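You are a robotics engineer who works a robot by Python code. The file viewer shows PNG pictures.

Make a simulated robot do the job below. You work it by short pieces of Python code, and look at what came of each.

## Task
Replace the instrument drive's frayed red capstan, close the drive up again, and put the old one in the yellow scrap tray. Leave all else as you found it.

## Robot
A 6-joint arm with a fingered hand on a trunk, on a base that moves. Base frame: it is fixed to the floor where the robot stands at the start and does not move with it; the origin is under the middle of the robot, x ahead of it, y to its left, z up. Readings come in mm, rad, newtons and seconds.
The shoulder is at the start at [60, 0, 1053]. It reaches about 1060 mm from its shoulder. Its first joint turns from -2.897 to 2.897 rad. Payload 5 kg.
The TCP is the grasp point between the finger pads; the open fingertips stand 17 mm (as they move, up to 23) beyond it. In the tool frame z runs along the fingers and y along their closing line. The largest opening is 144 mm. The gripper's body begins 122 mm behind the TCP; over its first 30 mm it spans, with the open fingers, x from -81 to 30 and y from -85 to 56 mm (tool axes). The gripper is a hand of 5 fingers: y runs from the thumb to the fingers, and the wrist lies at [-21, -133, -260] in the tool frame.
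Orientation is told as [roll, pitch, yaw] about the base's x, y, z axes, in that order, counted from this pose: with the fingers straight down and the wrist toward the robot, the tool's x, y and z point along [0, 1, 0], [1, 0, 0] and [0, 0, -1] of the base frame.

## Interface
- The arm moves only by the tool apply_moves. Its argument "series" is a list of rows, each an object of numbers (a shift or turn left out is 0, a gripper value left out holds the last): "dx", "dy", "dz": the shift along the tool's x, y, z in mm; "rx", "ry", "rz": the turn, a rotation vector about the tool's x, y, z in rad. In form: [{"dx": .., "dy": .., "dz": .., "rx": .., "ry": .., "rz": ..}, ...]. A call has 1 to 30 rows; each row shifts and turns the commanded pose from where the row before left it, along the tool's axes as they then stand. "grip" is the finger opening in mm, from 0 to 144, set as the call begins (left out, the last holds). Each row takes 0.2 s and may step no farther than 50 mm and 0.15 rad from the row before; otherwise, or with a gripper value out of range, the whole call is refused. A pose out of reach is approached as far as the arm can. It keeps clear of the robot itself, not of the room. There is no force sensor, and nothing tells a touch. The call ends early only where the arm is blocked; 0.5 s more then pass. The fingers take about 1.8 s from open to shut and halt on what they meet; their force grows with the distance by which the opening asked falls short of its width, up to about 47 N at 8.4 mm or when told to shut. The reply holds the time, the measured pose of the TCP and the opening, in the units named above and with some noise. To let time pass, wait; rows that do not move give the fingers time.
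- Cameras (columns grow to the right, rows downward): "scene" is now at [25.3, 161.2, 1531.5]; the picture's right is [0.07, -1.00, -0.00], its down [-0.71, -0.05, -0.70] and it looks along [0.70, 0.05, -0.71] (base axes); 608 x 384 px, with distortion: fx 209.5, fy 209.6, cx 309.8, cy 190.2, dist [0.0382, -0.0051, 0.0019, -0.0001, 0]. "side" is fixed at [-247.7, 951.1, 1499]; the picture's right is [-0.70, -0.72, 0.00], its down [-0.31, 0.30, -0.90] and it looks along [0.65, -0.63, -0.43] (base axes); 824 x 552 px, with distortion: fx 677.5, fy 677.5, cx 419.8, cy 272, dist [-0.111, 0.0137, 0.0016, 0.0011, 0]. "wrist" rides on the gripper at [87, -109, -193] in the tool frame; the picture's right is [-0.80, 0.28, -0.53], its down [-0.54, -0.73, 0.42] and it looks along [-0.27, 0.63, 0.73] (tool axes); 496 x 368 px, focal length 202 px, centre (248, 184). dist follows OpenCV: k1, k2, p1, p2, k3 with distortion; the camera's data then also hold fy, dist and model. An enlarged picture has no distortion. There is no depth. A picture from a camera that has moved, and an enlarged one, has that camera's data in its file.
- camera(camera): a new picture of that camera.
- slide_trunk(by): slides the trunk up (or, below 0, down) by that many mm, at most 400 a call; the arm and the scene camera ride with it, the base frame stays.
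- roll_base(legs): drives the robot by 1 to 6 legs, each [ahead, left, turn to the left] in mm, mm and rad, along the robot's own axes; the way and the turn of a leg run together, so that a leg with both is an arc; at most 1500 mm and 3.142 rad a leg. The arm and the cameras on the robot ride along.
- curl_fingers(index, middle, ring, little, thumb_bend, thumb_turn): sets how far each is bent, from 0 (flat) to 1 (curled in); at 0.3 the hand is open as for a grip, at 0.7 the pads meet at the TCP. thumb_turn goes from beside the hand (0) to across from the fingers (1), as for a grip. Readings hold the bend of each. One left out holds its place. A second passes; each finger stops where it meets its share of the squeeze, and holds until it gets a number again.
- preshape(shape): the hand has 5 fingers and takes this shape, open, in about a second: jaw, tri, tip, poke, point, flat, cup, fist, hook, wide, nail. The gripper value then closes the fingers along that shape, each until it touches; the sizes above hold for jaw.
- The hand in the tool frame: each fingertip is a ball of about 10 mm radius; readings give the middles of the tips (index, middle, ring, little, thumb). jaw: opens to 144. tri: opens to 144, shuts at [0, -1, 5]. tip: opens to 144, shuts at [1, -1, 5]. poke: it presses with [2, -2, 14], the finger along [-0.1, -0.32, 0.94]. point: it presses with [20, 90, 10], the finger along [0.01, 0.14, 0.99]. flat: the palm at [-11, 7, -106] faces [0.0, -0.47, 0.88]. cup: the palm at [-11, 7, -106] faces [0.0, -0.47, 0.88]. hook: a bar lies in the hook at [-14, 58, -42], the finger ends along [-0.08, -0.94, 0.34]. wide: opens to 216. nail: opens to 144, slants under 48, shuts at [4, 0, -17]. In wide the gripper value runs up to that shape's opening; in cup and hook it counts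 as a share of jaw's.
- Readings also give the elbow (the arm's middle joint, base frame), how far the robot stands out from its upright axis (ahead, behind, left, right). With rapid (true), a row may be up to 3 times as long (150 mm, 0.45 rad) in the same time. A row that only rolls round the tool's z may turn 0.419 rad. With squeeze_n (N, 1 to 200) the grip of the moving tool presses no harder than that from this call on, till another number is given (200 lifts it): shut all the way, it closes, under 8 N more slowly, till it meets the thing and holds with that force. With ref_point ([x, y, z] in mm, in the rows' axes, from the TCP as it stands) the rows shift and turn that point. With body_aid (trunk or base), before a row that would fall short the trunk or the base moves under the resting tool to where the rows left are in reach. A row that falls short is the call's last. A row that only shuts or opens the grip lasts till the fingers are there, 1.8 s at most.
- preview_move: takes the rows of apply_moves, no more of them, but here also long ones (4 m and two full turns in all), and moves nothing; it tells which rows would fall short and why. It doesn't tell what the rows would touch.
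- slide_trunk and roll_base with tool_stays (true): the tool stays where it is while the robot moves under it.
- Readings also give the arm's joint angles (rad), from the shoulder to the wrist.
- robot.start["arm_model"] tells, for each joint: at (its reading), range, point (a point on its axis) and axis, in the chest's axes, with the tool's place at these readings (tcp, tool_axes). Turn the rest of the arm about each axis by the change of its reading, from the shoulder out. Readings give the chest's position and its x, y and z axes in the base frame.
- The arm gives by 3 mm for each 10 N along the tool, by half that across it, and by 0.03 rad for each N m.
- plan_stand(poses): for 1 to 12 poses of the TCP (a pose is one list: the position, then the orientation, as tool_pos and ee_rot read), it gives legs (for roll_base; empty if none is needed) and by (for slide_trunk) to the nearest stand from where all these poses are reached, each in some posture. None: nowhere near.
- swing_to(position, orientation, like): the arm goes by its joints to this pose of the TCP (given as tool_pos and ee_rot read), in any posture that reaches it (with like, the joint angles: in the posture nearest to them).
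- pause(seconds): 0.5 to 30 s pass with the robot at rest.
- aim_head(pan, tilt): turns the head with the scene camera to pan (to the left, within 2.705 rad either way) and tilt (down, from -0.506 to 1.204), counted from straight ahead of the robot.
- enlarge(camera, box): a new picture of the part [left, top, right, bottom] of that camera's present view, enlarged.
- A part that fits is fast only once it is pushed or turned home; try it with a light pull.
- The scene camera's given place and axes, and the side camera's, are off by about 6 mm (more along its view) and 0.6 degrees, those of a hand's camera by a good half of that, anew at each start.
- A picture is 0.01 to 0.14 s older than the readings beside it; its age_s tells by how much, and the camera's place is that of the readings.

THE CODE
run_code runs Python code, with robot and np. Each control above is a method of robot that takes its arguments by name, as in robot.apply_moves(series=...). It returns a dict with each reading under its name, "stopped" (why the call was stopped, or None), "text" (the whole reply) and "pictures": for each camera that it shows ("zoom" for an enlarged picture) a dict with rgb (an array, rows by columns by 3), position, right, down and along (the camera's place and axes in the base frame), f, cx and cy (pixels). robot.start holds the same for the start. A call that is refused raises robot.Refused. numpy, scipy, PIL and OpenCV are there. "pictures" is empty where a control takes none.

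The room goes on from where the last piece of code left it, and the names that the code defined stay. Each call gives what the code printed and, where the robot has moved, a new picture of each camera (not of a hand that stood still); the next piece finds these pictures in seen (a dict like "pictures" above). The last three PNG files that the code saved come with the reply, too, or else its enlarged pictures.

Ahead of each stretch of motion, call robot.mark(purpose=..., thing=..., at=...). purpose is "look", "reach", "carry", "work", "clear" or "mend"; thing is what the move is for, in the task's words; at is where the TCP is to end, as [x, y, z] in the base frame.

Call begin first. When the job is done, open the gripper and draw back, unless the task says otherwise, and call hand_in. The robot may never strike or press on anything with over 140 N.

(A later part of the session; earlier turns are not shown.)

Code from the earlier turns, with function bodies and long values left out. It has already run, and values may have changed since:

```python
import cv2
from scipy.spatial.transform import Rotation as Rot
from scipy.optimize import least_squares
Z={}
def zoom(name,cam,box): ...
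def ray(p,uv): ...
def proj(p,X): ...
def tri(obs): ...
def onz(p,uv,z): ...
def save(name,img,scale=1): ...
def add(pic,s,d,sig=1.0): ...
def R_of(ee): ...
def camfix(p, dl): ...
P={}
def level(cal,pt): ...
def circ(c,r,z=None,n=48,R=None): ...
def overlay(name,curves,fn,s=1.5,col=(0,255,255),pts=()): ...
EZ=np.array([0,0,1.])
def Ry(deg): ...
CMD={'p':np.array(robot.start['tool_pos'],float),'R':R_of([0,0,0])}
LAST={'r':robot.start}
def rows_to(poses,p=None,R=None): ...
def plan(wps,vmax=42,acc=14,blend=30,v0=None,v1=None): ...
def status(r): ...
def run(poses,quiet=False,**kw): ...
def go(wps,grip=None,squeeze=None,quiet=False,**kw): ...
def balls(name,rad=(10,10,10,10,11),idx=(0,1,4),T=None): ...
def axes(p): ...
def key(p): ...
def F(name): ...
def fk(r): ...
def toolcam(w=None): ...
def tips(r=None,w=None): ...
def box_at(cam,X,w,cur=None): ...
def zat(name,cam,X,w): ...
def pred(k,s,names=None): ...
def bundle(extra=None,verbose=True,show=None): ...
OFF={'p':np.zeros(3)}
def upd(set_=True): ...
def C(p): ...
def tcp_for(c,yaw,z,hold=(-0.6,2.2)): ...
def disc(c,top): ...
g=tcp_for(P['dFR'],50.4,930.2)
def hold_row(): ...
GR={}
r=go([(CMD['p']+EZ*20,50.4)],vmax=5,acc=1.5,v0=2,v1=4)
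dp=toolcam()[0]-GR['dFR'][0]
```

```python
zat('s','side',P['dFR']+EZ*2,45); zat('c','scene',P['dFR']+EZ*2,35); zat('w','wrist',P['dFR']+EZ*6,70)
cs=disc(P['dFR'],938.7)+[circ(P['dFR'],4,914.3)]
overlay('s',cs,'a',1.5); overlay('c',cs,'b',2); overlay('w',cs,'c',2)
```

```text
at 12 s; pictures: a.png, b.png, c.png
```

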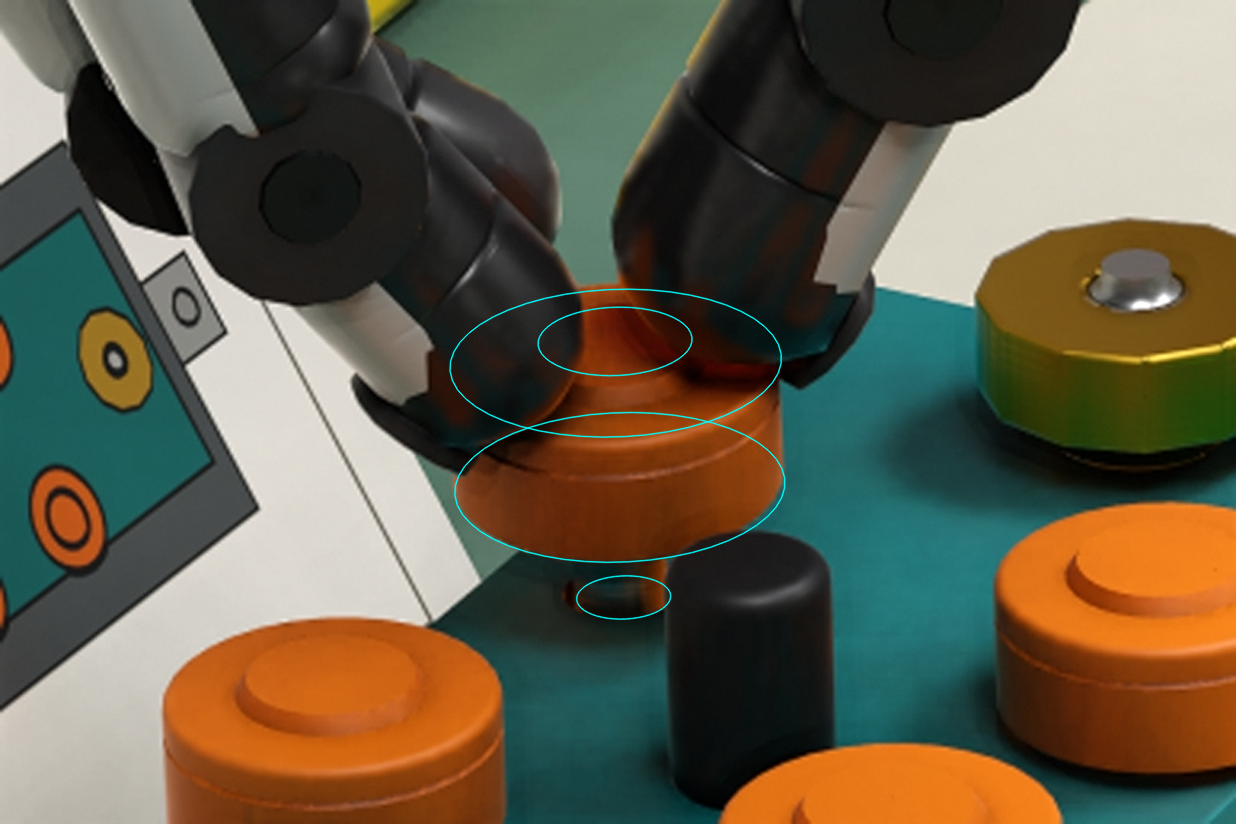

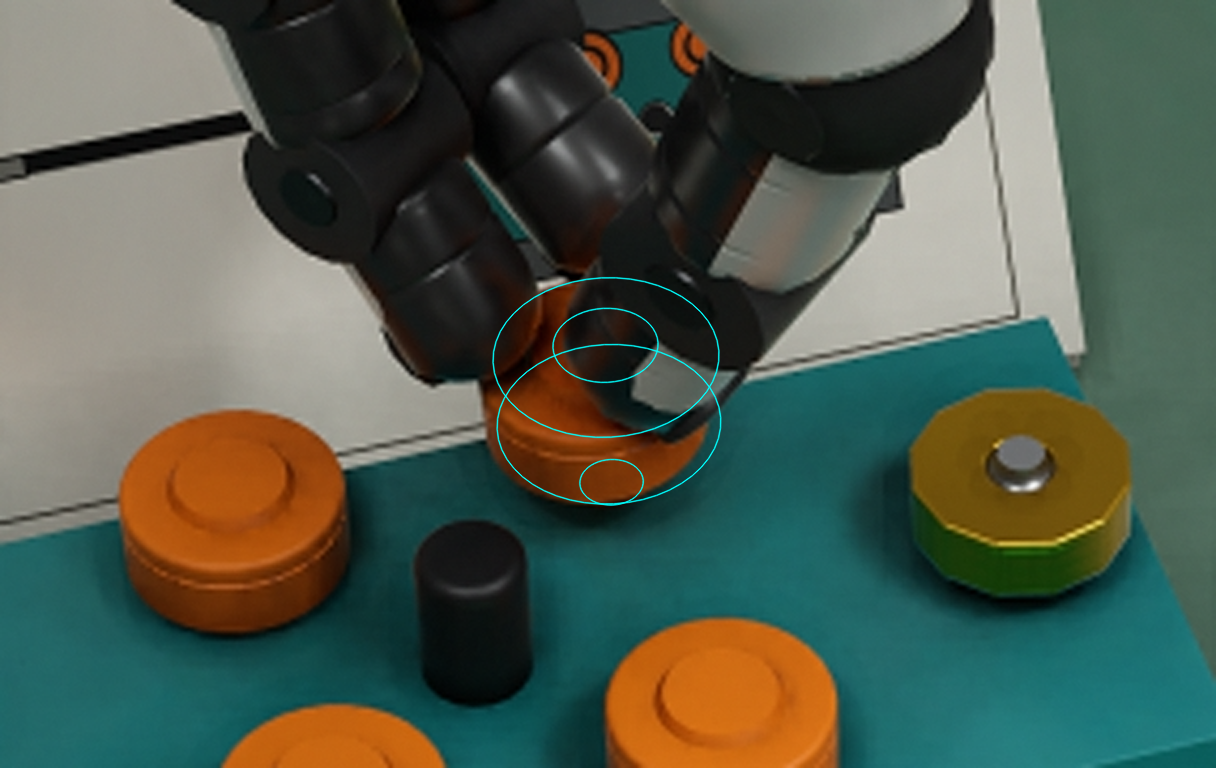

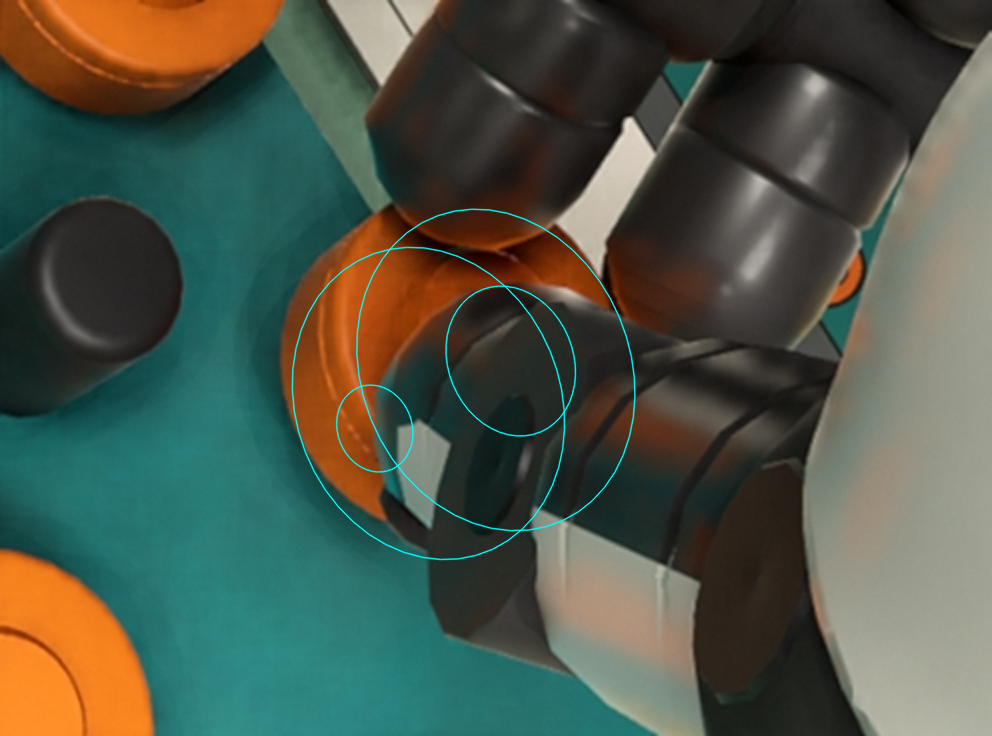

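```python
robot.mark(purpose='mend',thing='slipped orange disc, centre it on its shaft again',at=[float(x) for x in CMD['p']+[1.8,-1.8,-1]])
r=go([(CMD['p']+[1.8,-1.8,-1.0],50.4)],vmax=1.5,acc=1,v0=1.5,v1=1.5); upd(False); print(r['fingertips'])
zat('s','side',P['dFR']+EZ*2,45); zat('c','scene',P['dFR']+EZ*2,35)
cs=disc(P['dFR'],930.1)
overlay('s',cs,'a',1.2); overlay('c',cs,'b',1.6)
```

```text
t 12.6 pos [620.6 229.  948.7] ee [-0.003, -0.001, 0.876] err [ 0.48 -0.04  0.22] roterr(mrad) [-1.15 -2.95 -3.65] open 14.7 stopped None
true [622.93 228.22 949.11] true-cmd [ 2.81 -0.82  0.62] rot [-0.51 -1.61 -3.75]
[[12.4, 12.9, 3.8], [-12.7, 14.7, 4.0], [-35.9, -6.3, -93.1], [-52.5, -8.5, -101.2], [1.4, -10.0, 1.2]]
at 13 s; pictures: scene, wrist, side, a.png, b.png
```

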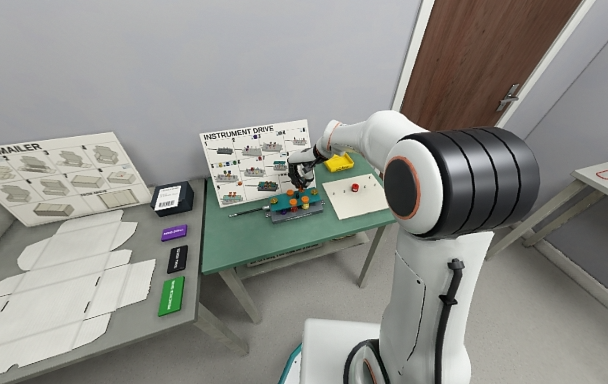

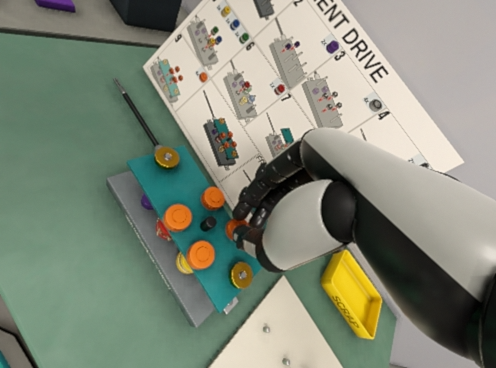

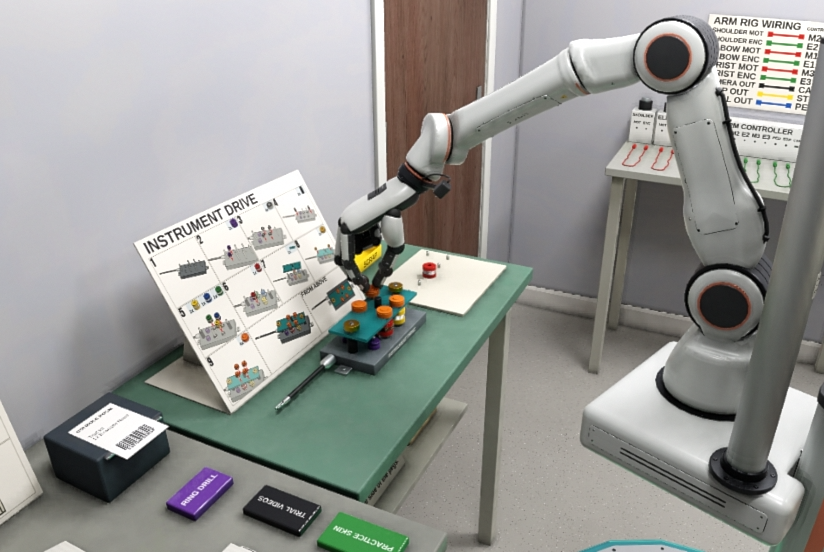

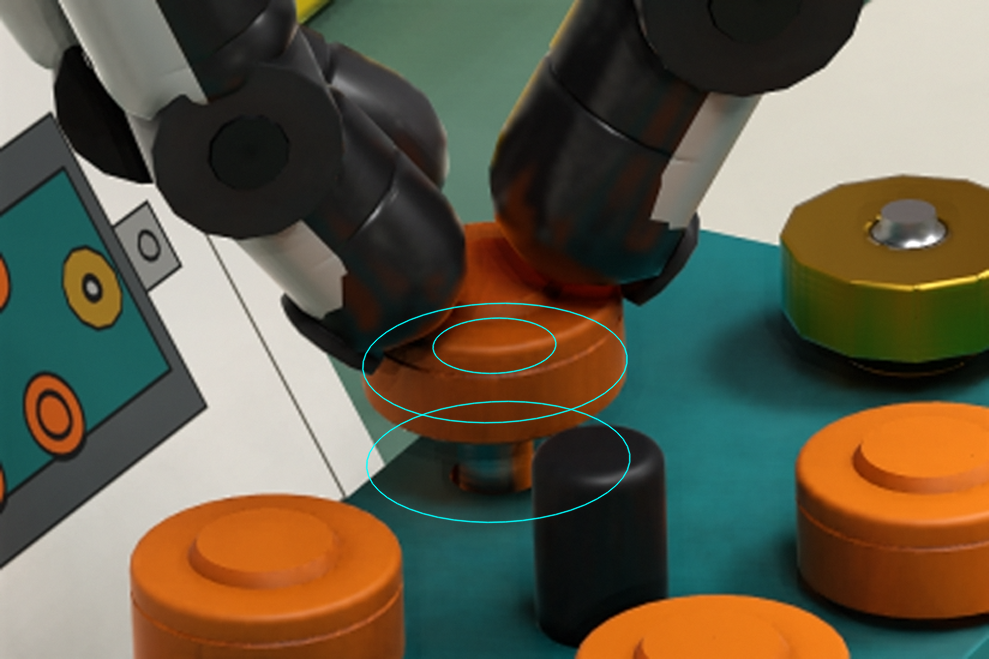

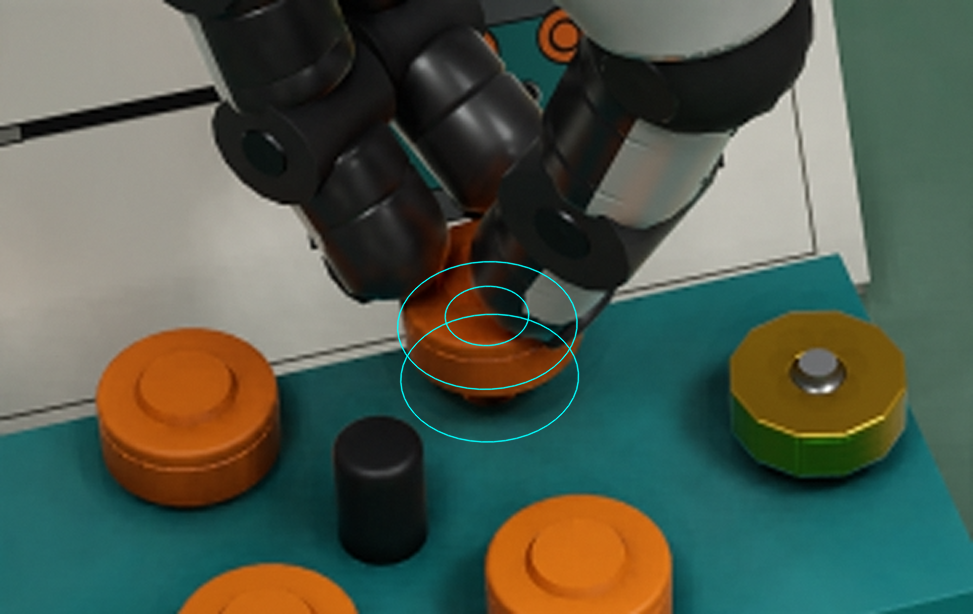

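```python
from scipy.spatial import ConvexHull
from scipy.ndimage import map_coordinates, gaussian_filter
# axis-symmetric profiles: (radius, height above the part's bottom)
PROF={'disc':[(13.9,0),(13.9,10.3),(13.3,11.4),(12.4,11.9),(6.5,13.9)],
      'nut':[(8.3,0),(13.75,4.8),(13.75,13.8)],
      'cap':[(14.2,0),(14.9,0.8),(14.9,26),(14.2,26.8)]}
def score(img,kind):
    f=gaussian_filter(img.astype(float),(0.7,0.7,0)); r,g,b=f[...,0],f[...,1],f[...,2]
    if kind=='disc': s=(r-np.maximum(1.25*g,b))/(r+35)*2.6
    elif kind=='cap': s=(r-1.3*np.maximum(g,b))/(r+30)*1.8
    elif kind=='nut': s=(np.maximum(r,g*0.8)-1.5*b)/(np.maximum(r,g)+20)*1.8
    return np.clip(s,0,1),f
def axR(t): return Rot.from_rotvec([t[0],t[1],0]).as_matrix()
def part_pts(kind,x,n=72):
    R=axR(x[3:5]); return np.vstack([circ(x[:3]+R[:,2]*h,r,n=n,R=R)[:-1] for r,h in PROF[kind]])
def part_curves(kind,x):
    R=axR(x[3:5]); return [circ(x[:3]+R[:,2]*h,r,R=R) for r,h in PROF[kind]]
def fitpart(kind,x0,pics,tilt_sig=0.1,rng=(3,2,1,0.7),fn=None,prior=None,verbose=True,dark=62,s=1.0):
    x=np.r_[x0,0,0][:5].astype(float); D={k:(F(k),)+score(Z[k]['rgb'],kind) for k in pics}
    for rg in rng:
        E=[]
        for k in pics:
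            p,sc,f=D[k]; mmpx=np.dot(x[:3]-p['position'],p['along'])/p['f']
            uv=proj(p,part_pts(kind,x)); h=uv[ConvexHull(uv).vertices]; h=np.vstack([h,h[:1]])
            L=np.r_[0,np.cumsum(np.linalg.norm(np.diff(h,axis=0),axis=1))]; t=np.linspace(0,L[-1],90,endpoint=False)
            at=lambda t:np.stack([np.interp(t%L[-1],L,h[:,0]),np.interp(t%L[-1],L,h[:,1])],1)
            q=at(t); d=at(t+3)-at(t-3); n=np.stack([d[:,1],-d[:,0]],1); n/=np.linalg.norm(n,axis=1)[:,None]
            if np.mean(np.sum(n*(q-q.mean(0)),1))<0: n=-n
            m=max(3,0.6/mmpx); o=np.arange(-rg/mmpx-m,rg/mmpx+m,0.25); km=int(m*4); pts=[];ns=[]
            for qi,ni in zip(q,n):
                c=qi+o[:,None]*ni-0.5
                if (c<0).any() or (c>[sc.shape[1]-1,sc.shape[0]-1]).any(): continue
                v=map_coordinates(sc,[c[:,1],c[:,0]],order=1)
                st=v[:-2*km]-v[2*km:]; j=np.argmax(st)
                if st[j]<0.3 or v[j]<0.45 or v[j+2*km]>0.3: continue
                col=np.stack([map_coordinates(f[...,a],[c[:,1],c[:,0]],order=1) for a in range(3)],1)
                good=np.where(st>0.9*st[j])[0]; j=int(np.median(good[np.abs(good-j)<2*km]))
                ci,co=col[j],col[j+2*km]
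                if co.max()<dark or (co.max()<105 and np.ptp(co)<14): continue
                a=(col[j:j+2*km+1]-co)@(ci-co)/np.sum((ci-co)**2)
                jj=j+np.clip(a,0,1).sum()-0.5
                pts.append(qi+np.interp(jj,np.arange(len(o)),o)*ni); ns.append(ni)
            if pts: E.append((k,p,np.array(pts),np.array(ns),mmpx))
        def res(x,sh=None):
            out=[]; X=part_pts(kind,x)
            for k,p,pts,ns,mmpx in E:
                out.append(((proj(p,X)@ns.T).max(0)-np.sum(pts*ns,1))*mmpx/0.2)
            out.append(x[3:5]/tilt_sig); out.append((x[:3]-np.array(x0)[:3])/(np.array([20,20,20.]) if prior is None else prior))
            return np.concatenate(out)
        so=least_squares(res,x,loss='cauchy',f_scale=1.5,x_scale=[1,1,1,.05,.05]); x=so.x
    if verbose: print(kind,'bottom centre',x[:3],'tilt deg',np.degrees(x[3:5]),'n',{e[0]:len(e[2]) for e in E},'medres mm',round(float(np.median(np.abs(so.fun[:-5]))*0.2),2))
    if fn:
        ims=[]
        for k in pics:
            p=D[k][0]; im=p['rgb'].copy(); sc_=500/im.shape[0]; im=cv2.resize(im,None,fx=sc_,fy=sc_,interpolation=cv2.INTER_CUBIC)
            uv=proj(p,part_pts(kind,x))*sc_-0.5; h=uv[ConvexHull(uv).vertices]
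            cv2.polylines(im,[np.round(h*16).astype(np.int32)],True,(0,255,255),1,cv2.LINE_AA,4)
            for e in E:
                if e[0]==k:
                    for q in e[2]*sc_-0.5: cv2.circle(im,tuple(int(round(a)) for a in q),1,(255,0,255),-1)
            cx=int(np.clip(h[:,0].mean(),250,im.shape[1]-250)); ims.append(im[:500,cx-250:cx+250])
        save(fn,np.hstack(ims))
    return x
def three(X,pre='',ws=(70,45,35)):
    zat(pre+'w','wrist',X,ws[0]); zat(pre+'s','side',X,ws[1]); zat(pre+'c','scene',X,ws[2]); return [pre+'w',pre+'s',pre+'c']
x=fitpart('disc',np.r_[P['dNL'][:2],916.3],three(P['dNL']-EZ*7),fn='a'); print(P['dNL'])
x=fitpart('disc',np.r_[P['dFL'][:2],916.3],three(P['dFL']-EZ*7),fn='b'); print(P['dFL'])
x=fitpart('disc',np.r_[P['dFR'][:2]+[2,-0.5],925],three(P['dFR']+EZ*2),fn='c'); print(P['dFR'])
```

```text
disc bottom centre [555.07 256.86 916.65] tilt deg [ 0.03 -0.12] n {'w': 36, 's': 37, 'c': 46} medres mm 0.08
[554.9  256.73 930.23]
disc bottom centre [603.54 275.02 916.82] tilt deg [0.75 1.43] n {'w': 29, 's': 53, 'c': 40} medres mm 0.07
[603.38 274.79 930.15]
disc bottom centre [621.61 228.74 925.56] tilt deg [-3.5  -1.52] n {'w': 14, 's': 30, 'c': 15} medres mm 0.06
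[620.22 229.85 930.09]
at 13 s; pictures: a.png, b.png, c.png
```

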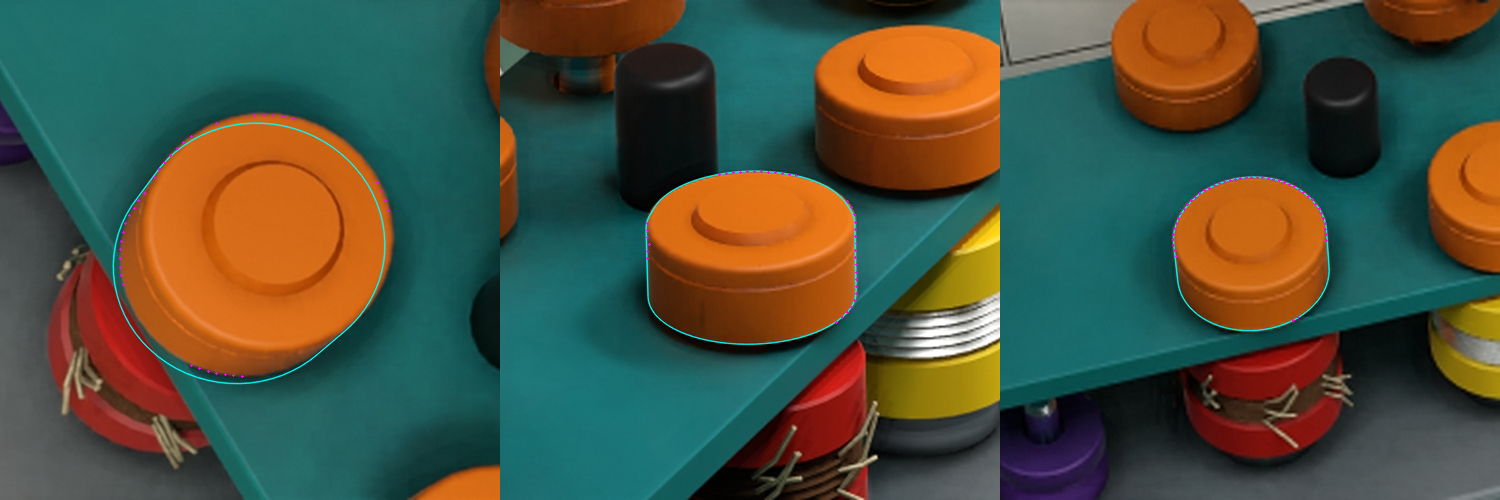

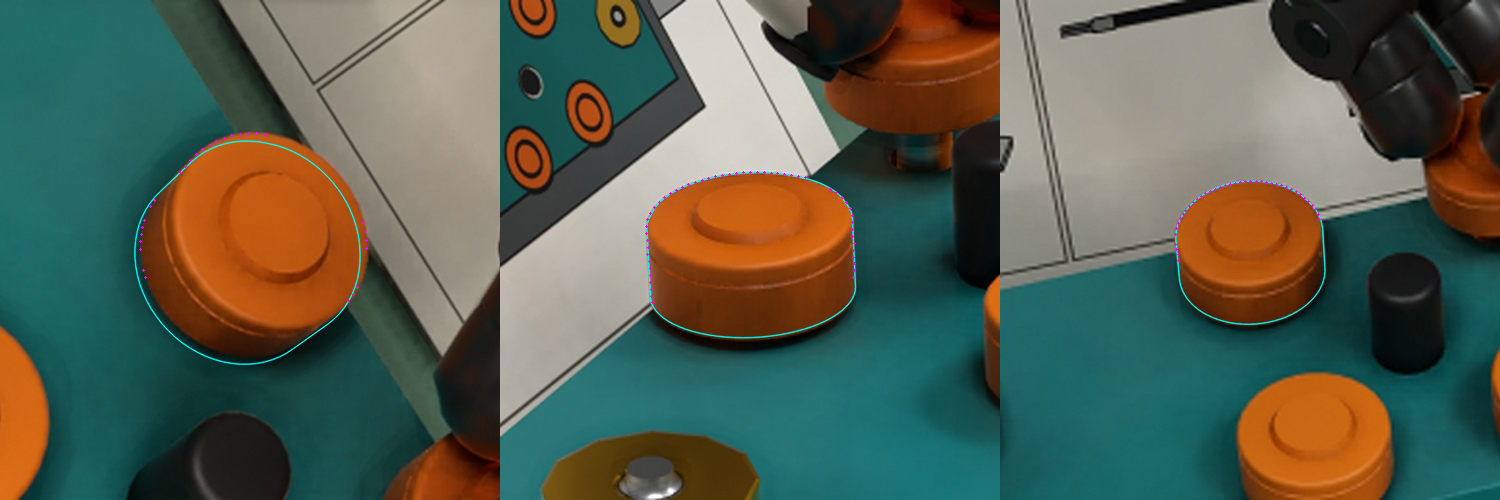

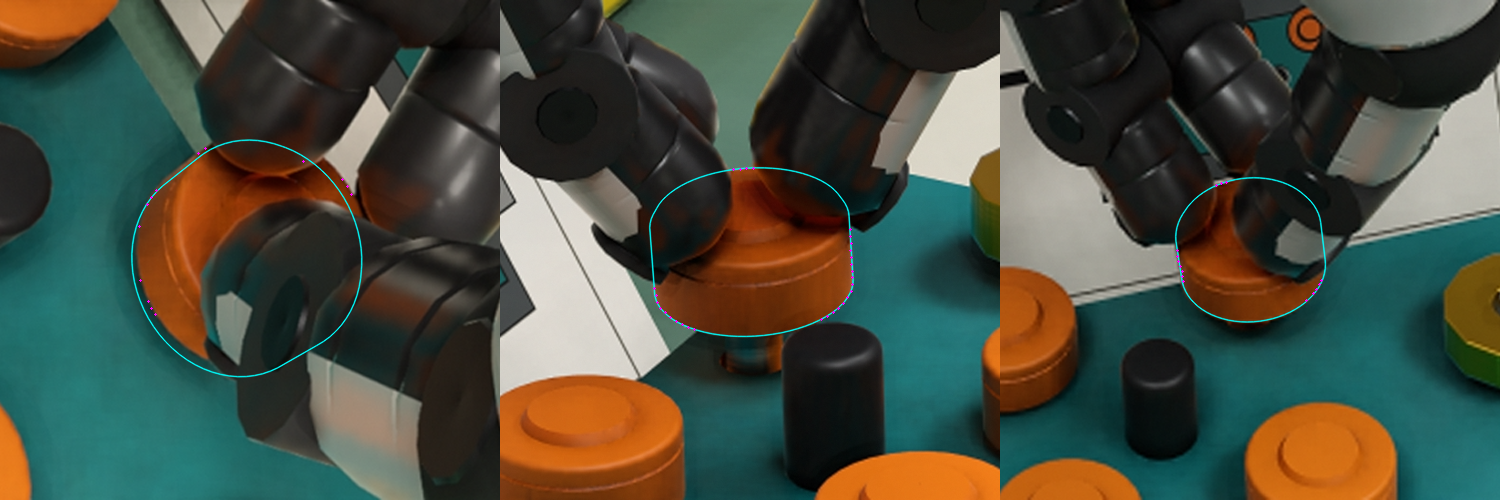

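```python
x1=fitpart('disc',x,['s','c'])
r=robot.pause(seconds=2); LAST['r']=r; status(r); print(r['fingertips']); upd(False)
three(P['dFR']+EZ*2)
x2=fitpart('disc',x,['s','c'],fn='a')
```

```text
disc bottom centre [621.56 228.74 925.55] tilt deg [-3.43 -1.35] n {'s': 30, 'c': 15} medres mm 0.05
t 14.6 pos [620.5 229.1 948.6] ee [-0.003, -0.001, 0.876] err [0.38 0.06 0.12] roterr(mrad) [-1.15 -2.95 -3.65] open 14.7 stopped None
[[12.4, 12.9, 3.8], [-12.7, 14.7, 4.0], [-35.9, -6.3, -93.1], [-52.5, -8.5, -101.2], [1.4, -10.0, 1.2]]
true [622.86 228.26 949.02] true-cmd [ 2.74 -0.79  0.54] rot [-0.72 -1.77 -3.9 ]
disc bottom centre [621.47 228.78 925.45] tilt deg [-3.49 -1.32] n {'s': 29, 'c': 15} medres mm 0.05
at 15 s; pictures: scene, wrist, side, a.png
```

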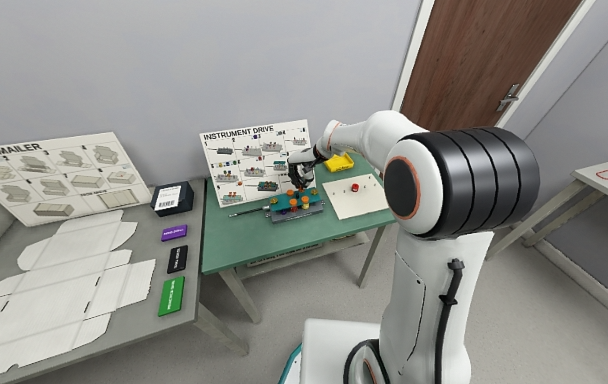

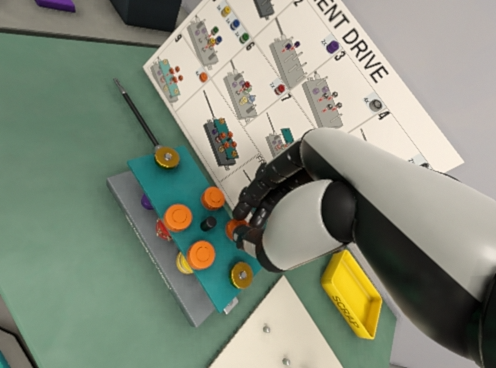

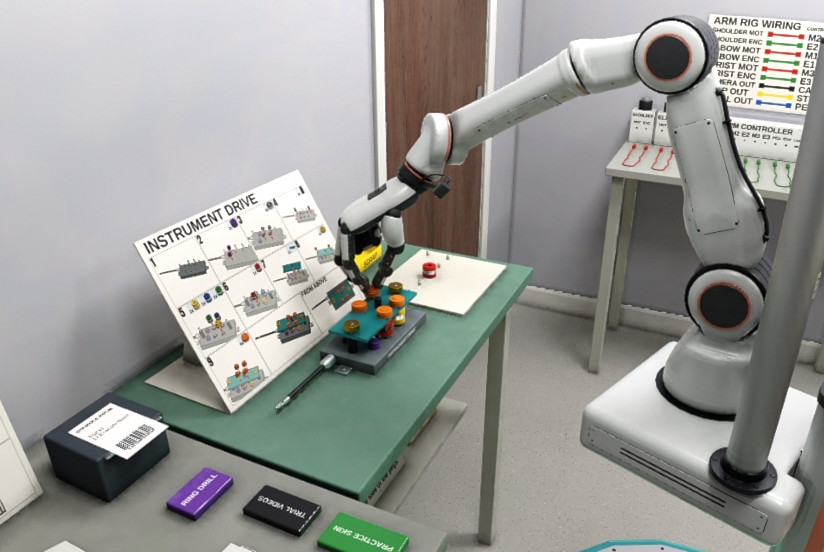

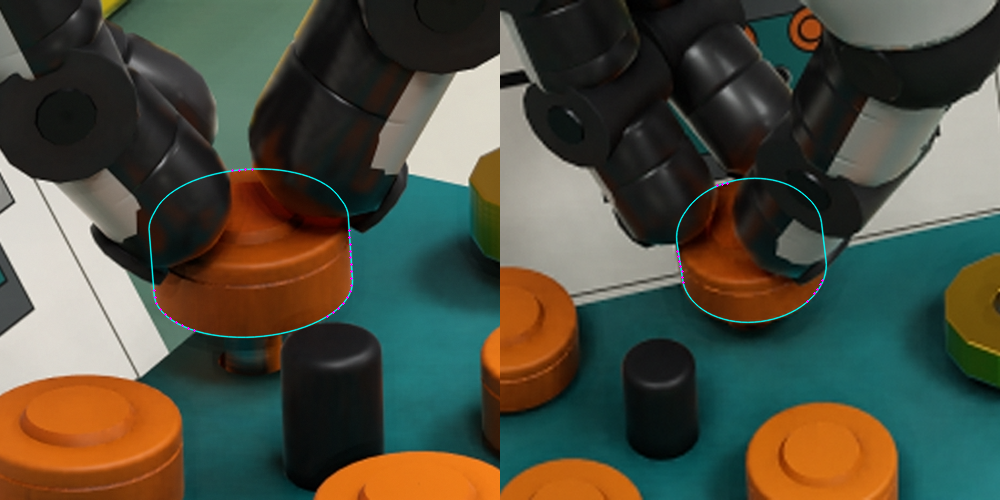

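```python
rel=x2[:3]-CMD['p']; print(rel)
tgt=np.r_[P['p1'][:2],873]-rel
robot.mark(purpose='carry',thing='far right orange disc to a parking peg on the mat',at=[float(a) for a in tgt-EZ*11])
r=go([(CMD['p']+EZ*14,50.4)],vmax=8,acc=3,v0=3,v1=7)
print(r['fingertips'])
X=CMD['p']+rel
x=fitpart('disc',X,three(X+EZ*6)[1:],fn='a')
if abs(r['opening']-14.7)<1 and np.linalg.norm(x[:3]-X)<3:
    r=go([(CMD['p']+EZ*8,50.4),(np.r_[tgt[:2]+[-4,12],CMD['p'][2]+8],42),(tgt,40)],blend=[(8,25),(50,50)],vmax=30,acc=8)
    X=CMD['p']+rel
    x=fitpart('disc',X,three(X+EZ*4),fn='b'); print(P['p1'],r['fingertips'])
```

```text
[  1.34  -0.27 -23.03]
t 15.6 pos [621.4 227.6 962.9] ee [-0.004, -0.001, 0.876] err [ 1.28 -1.44  0.42] roterr(mrad) [-1.79 -3.72 -3.65] open 14.7 stopped None
[[12.4, 12.9, 3.8], [-12.7, 14.7, 4.0], [-35.9, -6.3, -93.1], [-52.5, -8.5, -101.2], [1.4, -10.0, 1.2]]
disc bottom centre [620.84 228.08 939.41] tilt deg [-3.78 -2.36] n {'s': 49, 'c': 40} medres mm 0.06
t 18.3 pos [665.2  91.5 895.9] ee [0.001, -0.001, 0.702] err [ 0.7  -2.24 -0.13] roterr(mrad) [ 1.41 -0.12  3.87] open 15.2 stopped None
disc bottom centre [665.09  94.96 872.16] tilt deg [22.5   0.23] n {'w': 43, 's': 46, 'c': 33} medres mm 0.37
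[665.84  93.48 868.58] [[12.4, 12.9, 3.8], [-13.4, 13.7, 4.0], [-35.9, -6.3, -93.1], [-52.5, -8.5, -101.2], [2.3, -11.3, 1.3]]
at 18 s; pictures: scene, wrist, side, a.png, b.png
```

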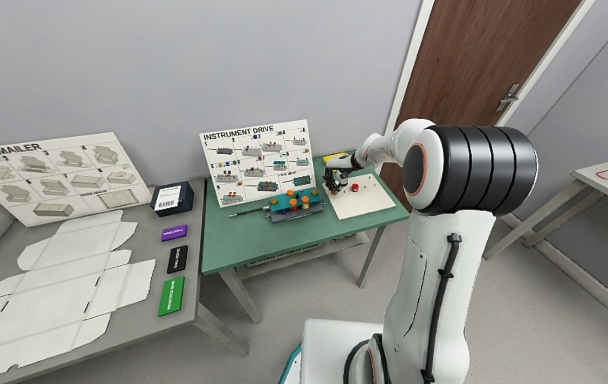

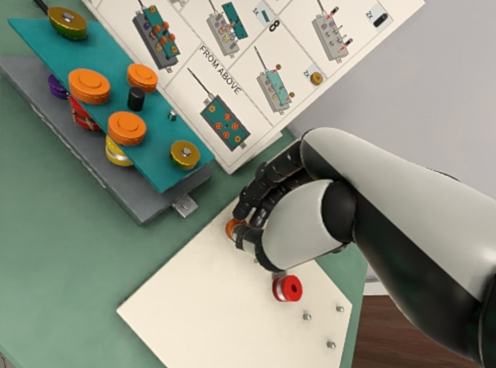

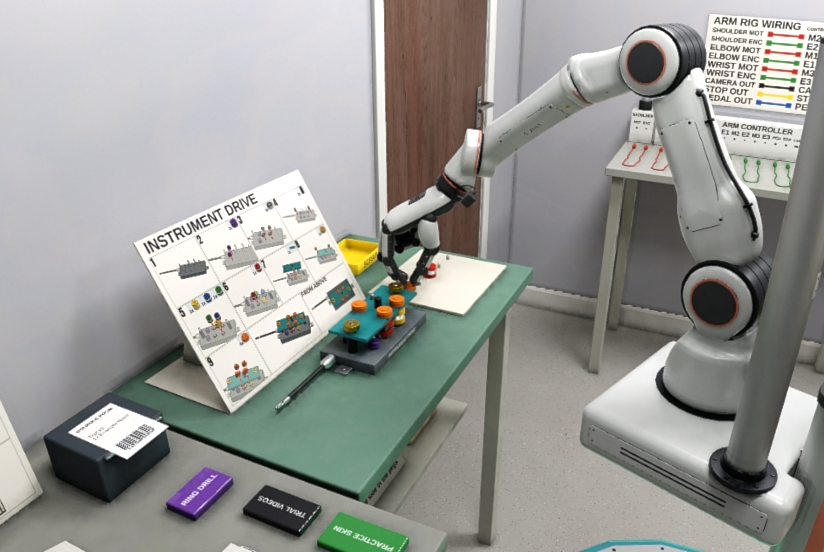

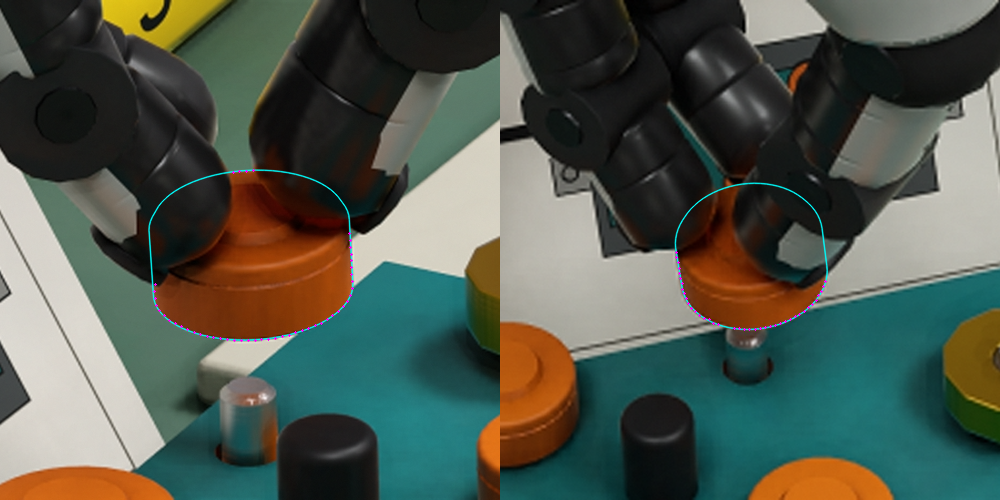

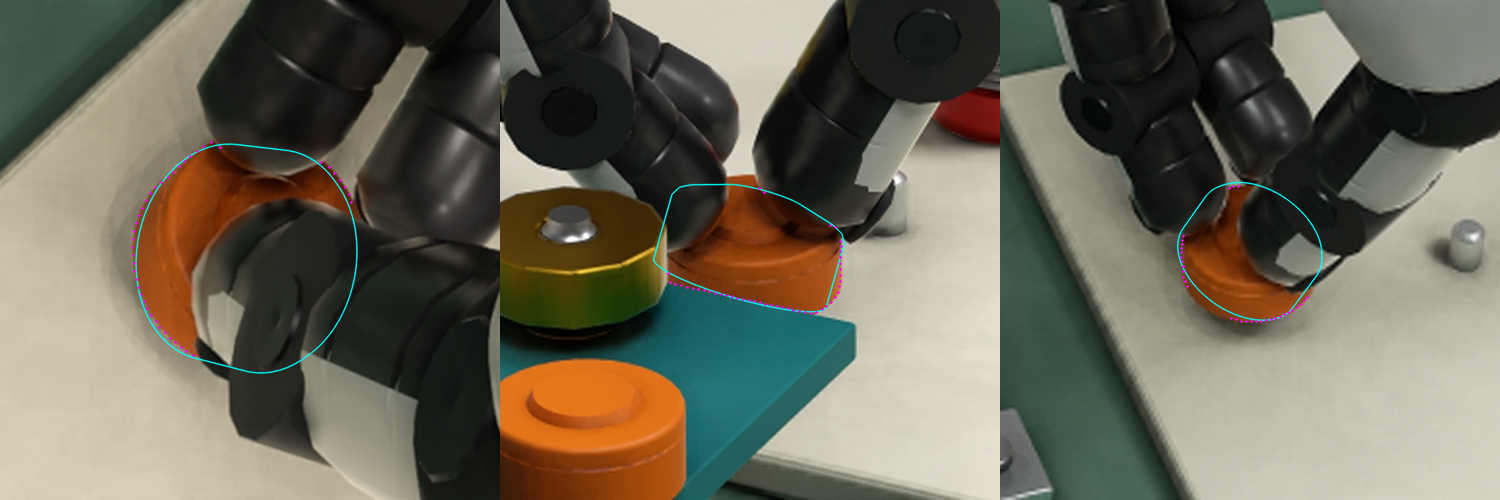

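```python
def fitpart(kind,x0,pics,tilt_sig=0.05,rng=(3,2,1,0.7),fn=None,prior=None,verbose=True,dark=62,noteal=(),wt=None,rej=None):
    x=np.r_[x0,0,0][:5].astype(float); t0=x[3:5].copy(); D={k:(F(k),)+score(Z[k]['rgb'],kind) for k in pics}
    for rg in rng:
        E=[]
        for k in pics:
            p,sc,f=D[k]; mmpx=np.dot(x[:3]-p['position'],p['along'])/p['f']
            uv=proj(p,part_pts(kind,x)); h=uv[ConvexHull(uv).vertices]; h=np.vstack([h,h[:1]])
            L=np.r_[0,np.cumsum(np.linalg.norm(np.diff(h,axis=0),axis=1))]; t=np.linspace(0,L[-1],90,endpoint=False)
            at=lambda t:np.stack([np.interp(t%L[-1],L,h[:,0]),np.interp(t%L[-1],L,h[:,1])],1)
            q=at(t); d=at(t+3)-at(t-3); n=np.stack([d[:,1],-d[:,0]],1); n/=np.linalg.norm(n,axis=1)[:,None]
            if np.mean(np.sum(n*(q-q.mean(0)),1))<0: n=-n
            m=max(3,0.6/mmpx); o=np.arange(-rg/mmpx-m,rg/mmpx+m,0.25); km=int(m*4); pts=[];ns=[]
            for qi,ni in zip(q,n):
                if rej and rej(k,qi,ni): continue
                c=qi+o[:,None]*ni-0.5
                if (c<0).any() or (c>[sc.shape[1]-1,sc.shape[0]-1]).any(): continue
                v=map_coordinates(sc,[c[:,1],c[:,0]],order=1)
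                st=v[:-2*km]-v[2*km:]; j=np.argmax(st)
                if st[j]<0.3 or v[j]<0.45 or v[j+2*km]>0.3: continue
                col=np.stack([map_coordinates(f[...,a],[c[:,1],c[:,0]],order=1) for a in range(3)],1)
                good=np.where(st>0.9*st[j])[0]; j=int(np.median(good[np.abs(good-j)<2*km]))
                ci,co=col[j],col[j+2*km]
                if co.max()<dark or (co.max()<105 and np.ptp(co)<14): continue
                if k in noteal and co[0]<0.7*co[1]: continue
                a=(col[j:j+2*km+1]-co)@(ci-co)/np.sum((ci-co)**2)
                jj=j+np.clip(a,0,1).sum()-0.5
                pts.append(qi+np.interp(jj,np.arange(len(o)),o)*ni); ns.append(ni)
            if pts: E.append((k,p,np.array(pts),np.array(ns),mmpx))
        W=[e for e in E if e[1]['cam']=='wrist' and len(E)>1]
        def res(x):
            out=[]; X=part_pts(kind,x)
            for k,p,pts,ns,mmpx in E:
                sh=x[5:8] if (W and p['cam']=='wrist') else 0
                out.append(((proj(p,X+sh)@ns.T).max(0)-np.sum(pts*ns,1))*mmpx/0.2)
            e=np.concatenate(out); e=np.sign(e)*1.5*np.sqrt(np.log1p((e/1.5)**2))
            return np.r_[e,(x[3:5]-t0)/tilt_sig,(x[:3]-np.array(x0)[:3])/(np.array([20,20,20.]) if prior is None else prior),x[5:8]/0.35]
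        so=least_squares(res,np.r_[x[:5],0,0,0],x_scale=[1,1,1,.05,.05,1,1,1]); x=so.x[:5]; sh=so.x[5:]
    if verbose: print(kind,'bottom centre',x[:3],'tilt deg',np.degrees(x[3:5]),'n',{e[0]:len(e[2]) for e in E},'medres mm',round(float(np.median(np.abs(so.fun[:-8]))*0.2),2),'wrist shift',sh)
    if fn:
        ims=[]
        for k in pics:
            p=D[k][0]; im=p['rgb'].copy(); sc_=500/im.shape[0]; im=cv2.resize(im,None,fx=sc_,fy=sc_,interpolation=cv2.INTER_CUBIC)
            uv=proj(p,part_pts(kind,x)+(sh if p['cam']=='wrist' else 0))*sc_-0.5; h=uv[ConvexHull(uv).vertices]
            cv2.polylines(im,[np.round(h*16).astype(np.int32)],True,(0,255,255),1,cv2.LINE_AA,4)
            for e in E:
                if e[0]==k:
                    for q in e[2]*sc_-0.5: cv2.circle(im,tuple(int(round(a)) for a in q),1,(255,0,255),-1)
            cx=int(np.clip(h[:,0].mean(),250,im.shape[1]-250)); ims.append(im[:500,cx-250:cx+250])
        save(fn,np.hstack(ims))
    return x
x=fitpart('disc',np.r_[X,-0.06,-0.03],['w','s','c'],fn='a',noteal=['s']); print(P['p1']); upd(False)
three(P['dFR']-EZ*8,'q',(60,30,22))
cs=[circ(P['dFR'],4,914.3),circ(P['dFR'],4.75,914.3),circ(P['dFR'],4,922.3),circ(P['dFR'],2.8,924.3)]
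overlay('qs',cs,'b',1.2); overlay('qc',cs,'c',1.5)
```

```text
disc bottom centre [665.02  92.47 871.47] tilt deg [-4.32 -2.92] n {'w': 37, 's': 25, 'c': 39} medres mm 0.06 wrist shift [0.6  0.68 0.54]
[665.84  93.48 868.58]
true [665.34  91.46 896.41] true-cmd [ 0.84 -2.28  0.38] rot [ 0.81 -2.21  2.78]
at 18 s; pictures: a.png, b.png, c.png
```

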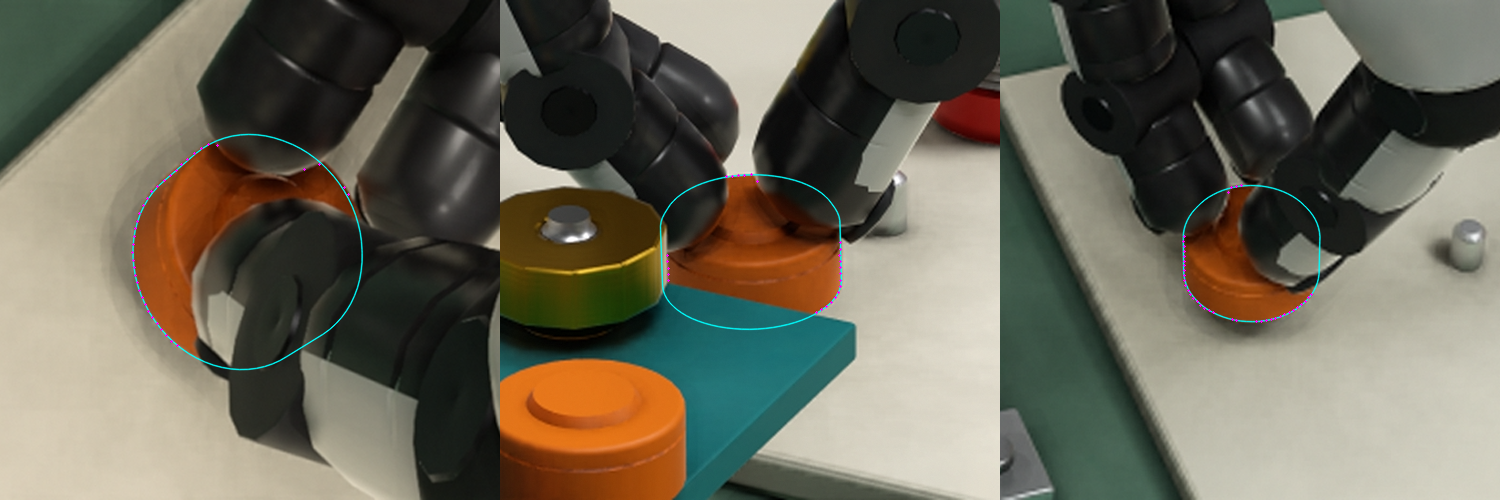

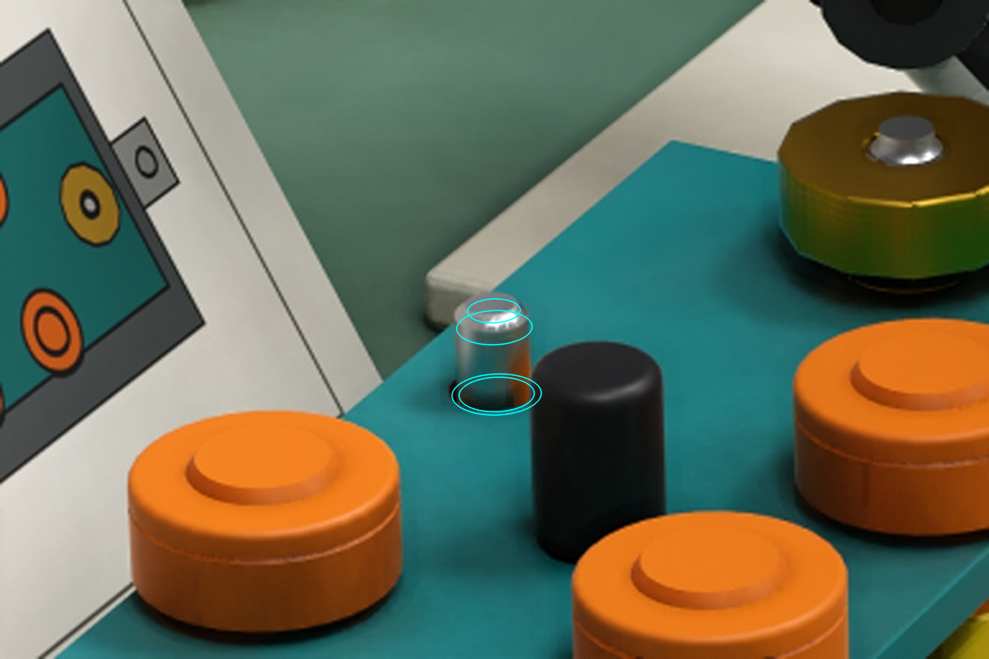

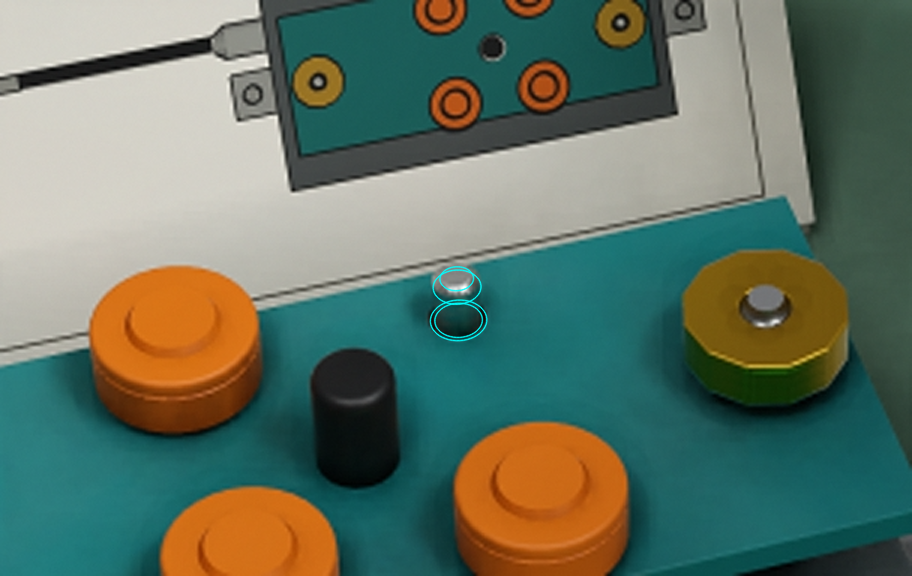

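```python
d=np.r_[P['p1'][:2]-x[:2],0]
r=go([(CMD['p']+d-EZ*1.5,40),(CMD['p']+d-EZ*10.3,40)],vmax=3,acc=2,v0=2.5,v1=2.5,blend=1); print(r['fingertips'])
X=np.r_[P['p1'][:2],861.3]
x=fitpart('disc',np.r_[X,-0.05,-0.03],three(X+EZ*6),fn='a',noteal=['s'])
if x[2]<864:
    robot.mark(purpose='clear',thing='orange disc parked on its peg',at=[float(a) for a in CMD['p']])
    r=run(hold_row(),grip=33); print(r['fingertips'])
    x=fitpart('disc',np.r_[X[:2],860],three(X+EZ*6),fn='b',noteal=['s'])
```

```text
t 19.5 pos [667.6  92.7 887.7] ee [-0.001, 0.0, 0.702] err [ 2.28 -2.05  1.97] roterr(mrad) [-0.76 -0.64  3.87] open 14.9 stopped None
[[11.1, 12.8, 3.9], [-13.4, 13.7, 4.0], [-35.9, -6.3, -93.1], [-52.5, -8.5, -101.2], [2.0, -10.8, 2.3]]
disc bottom centre [666.58  93.86 863.07] tilt deg [-4.99 -5.18] n {'w': 34, 's': 10, 'c': 30} medres mm 0.08 wrist shift [0.39 1.06 0.47]
t 20.8 pos [667.4  93.2 887.6] ee [0.001, -0.001, 0.702] err [ 2.08 -1.55  1.87] roterr(mrad) [ 1.41 -0.12  3.87] open 33.9 stopped None
[[12.7, 26.1, 6.5], [-12.4, 25.5, 4.6], [-35.0, -9.9, -79.1], [-51.4, -10.9, -87.2], [-0.3, -27.9, 3.5]]
disc bottom centre [666.23  93.76 860.09] tilt deg [-0.02 -0.38] n {'w': 55, 's': 36, 'c': 68} medres mm 0.07 wrist shift [0.49 0.98 0.59]
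at 21 s; pictures: scene, wrist, side, a.png, b.png
```

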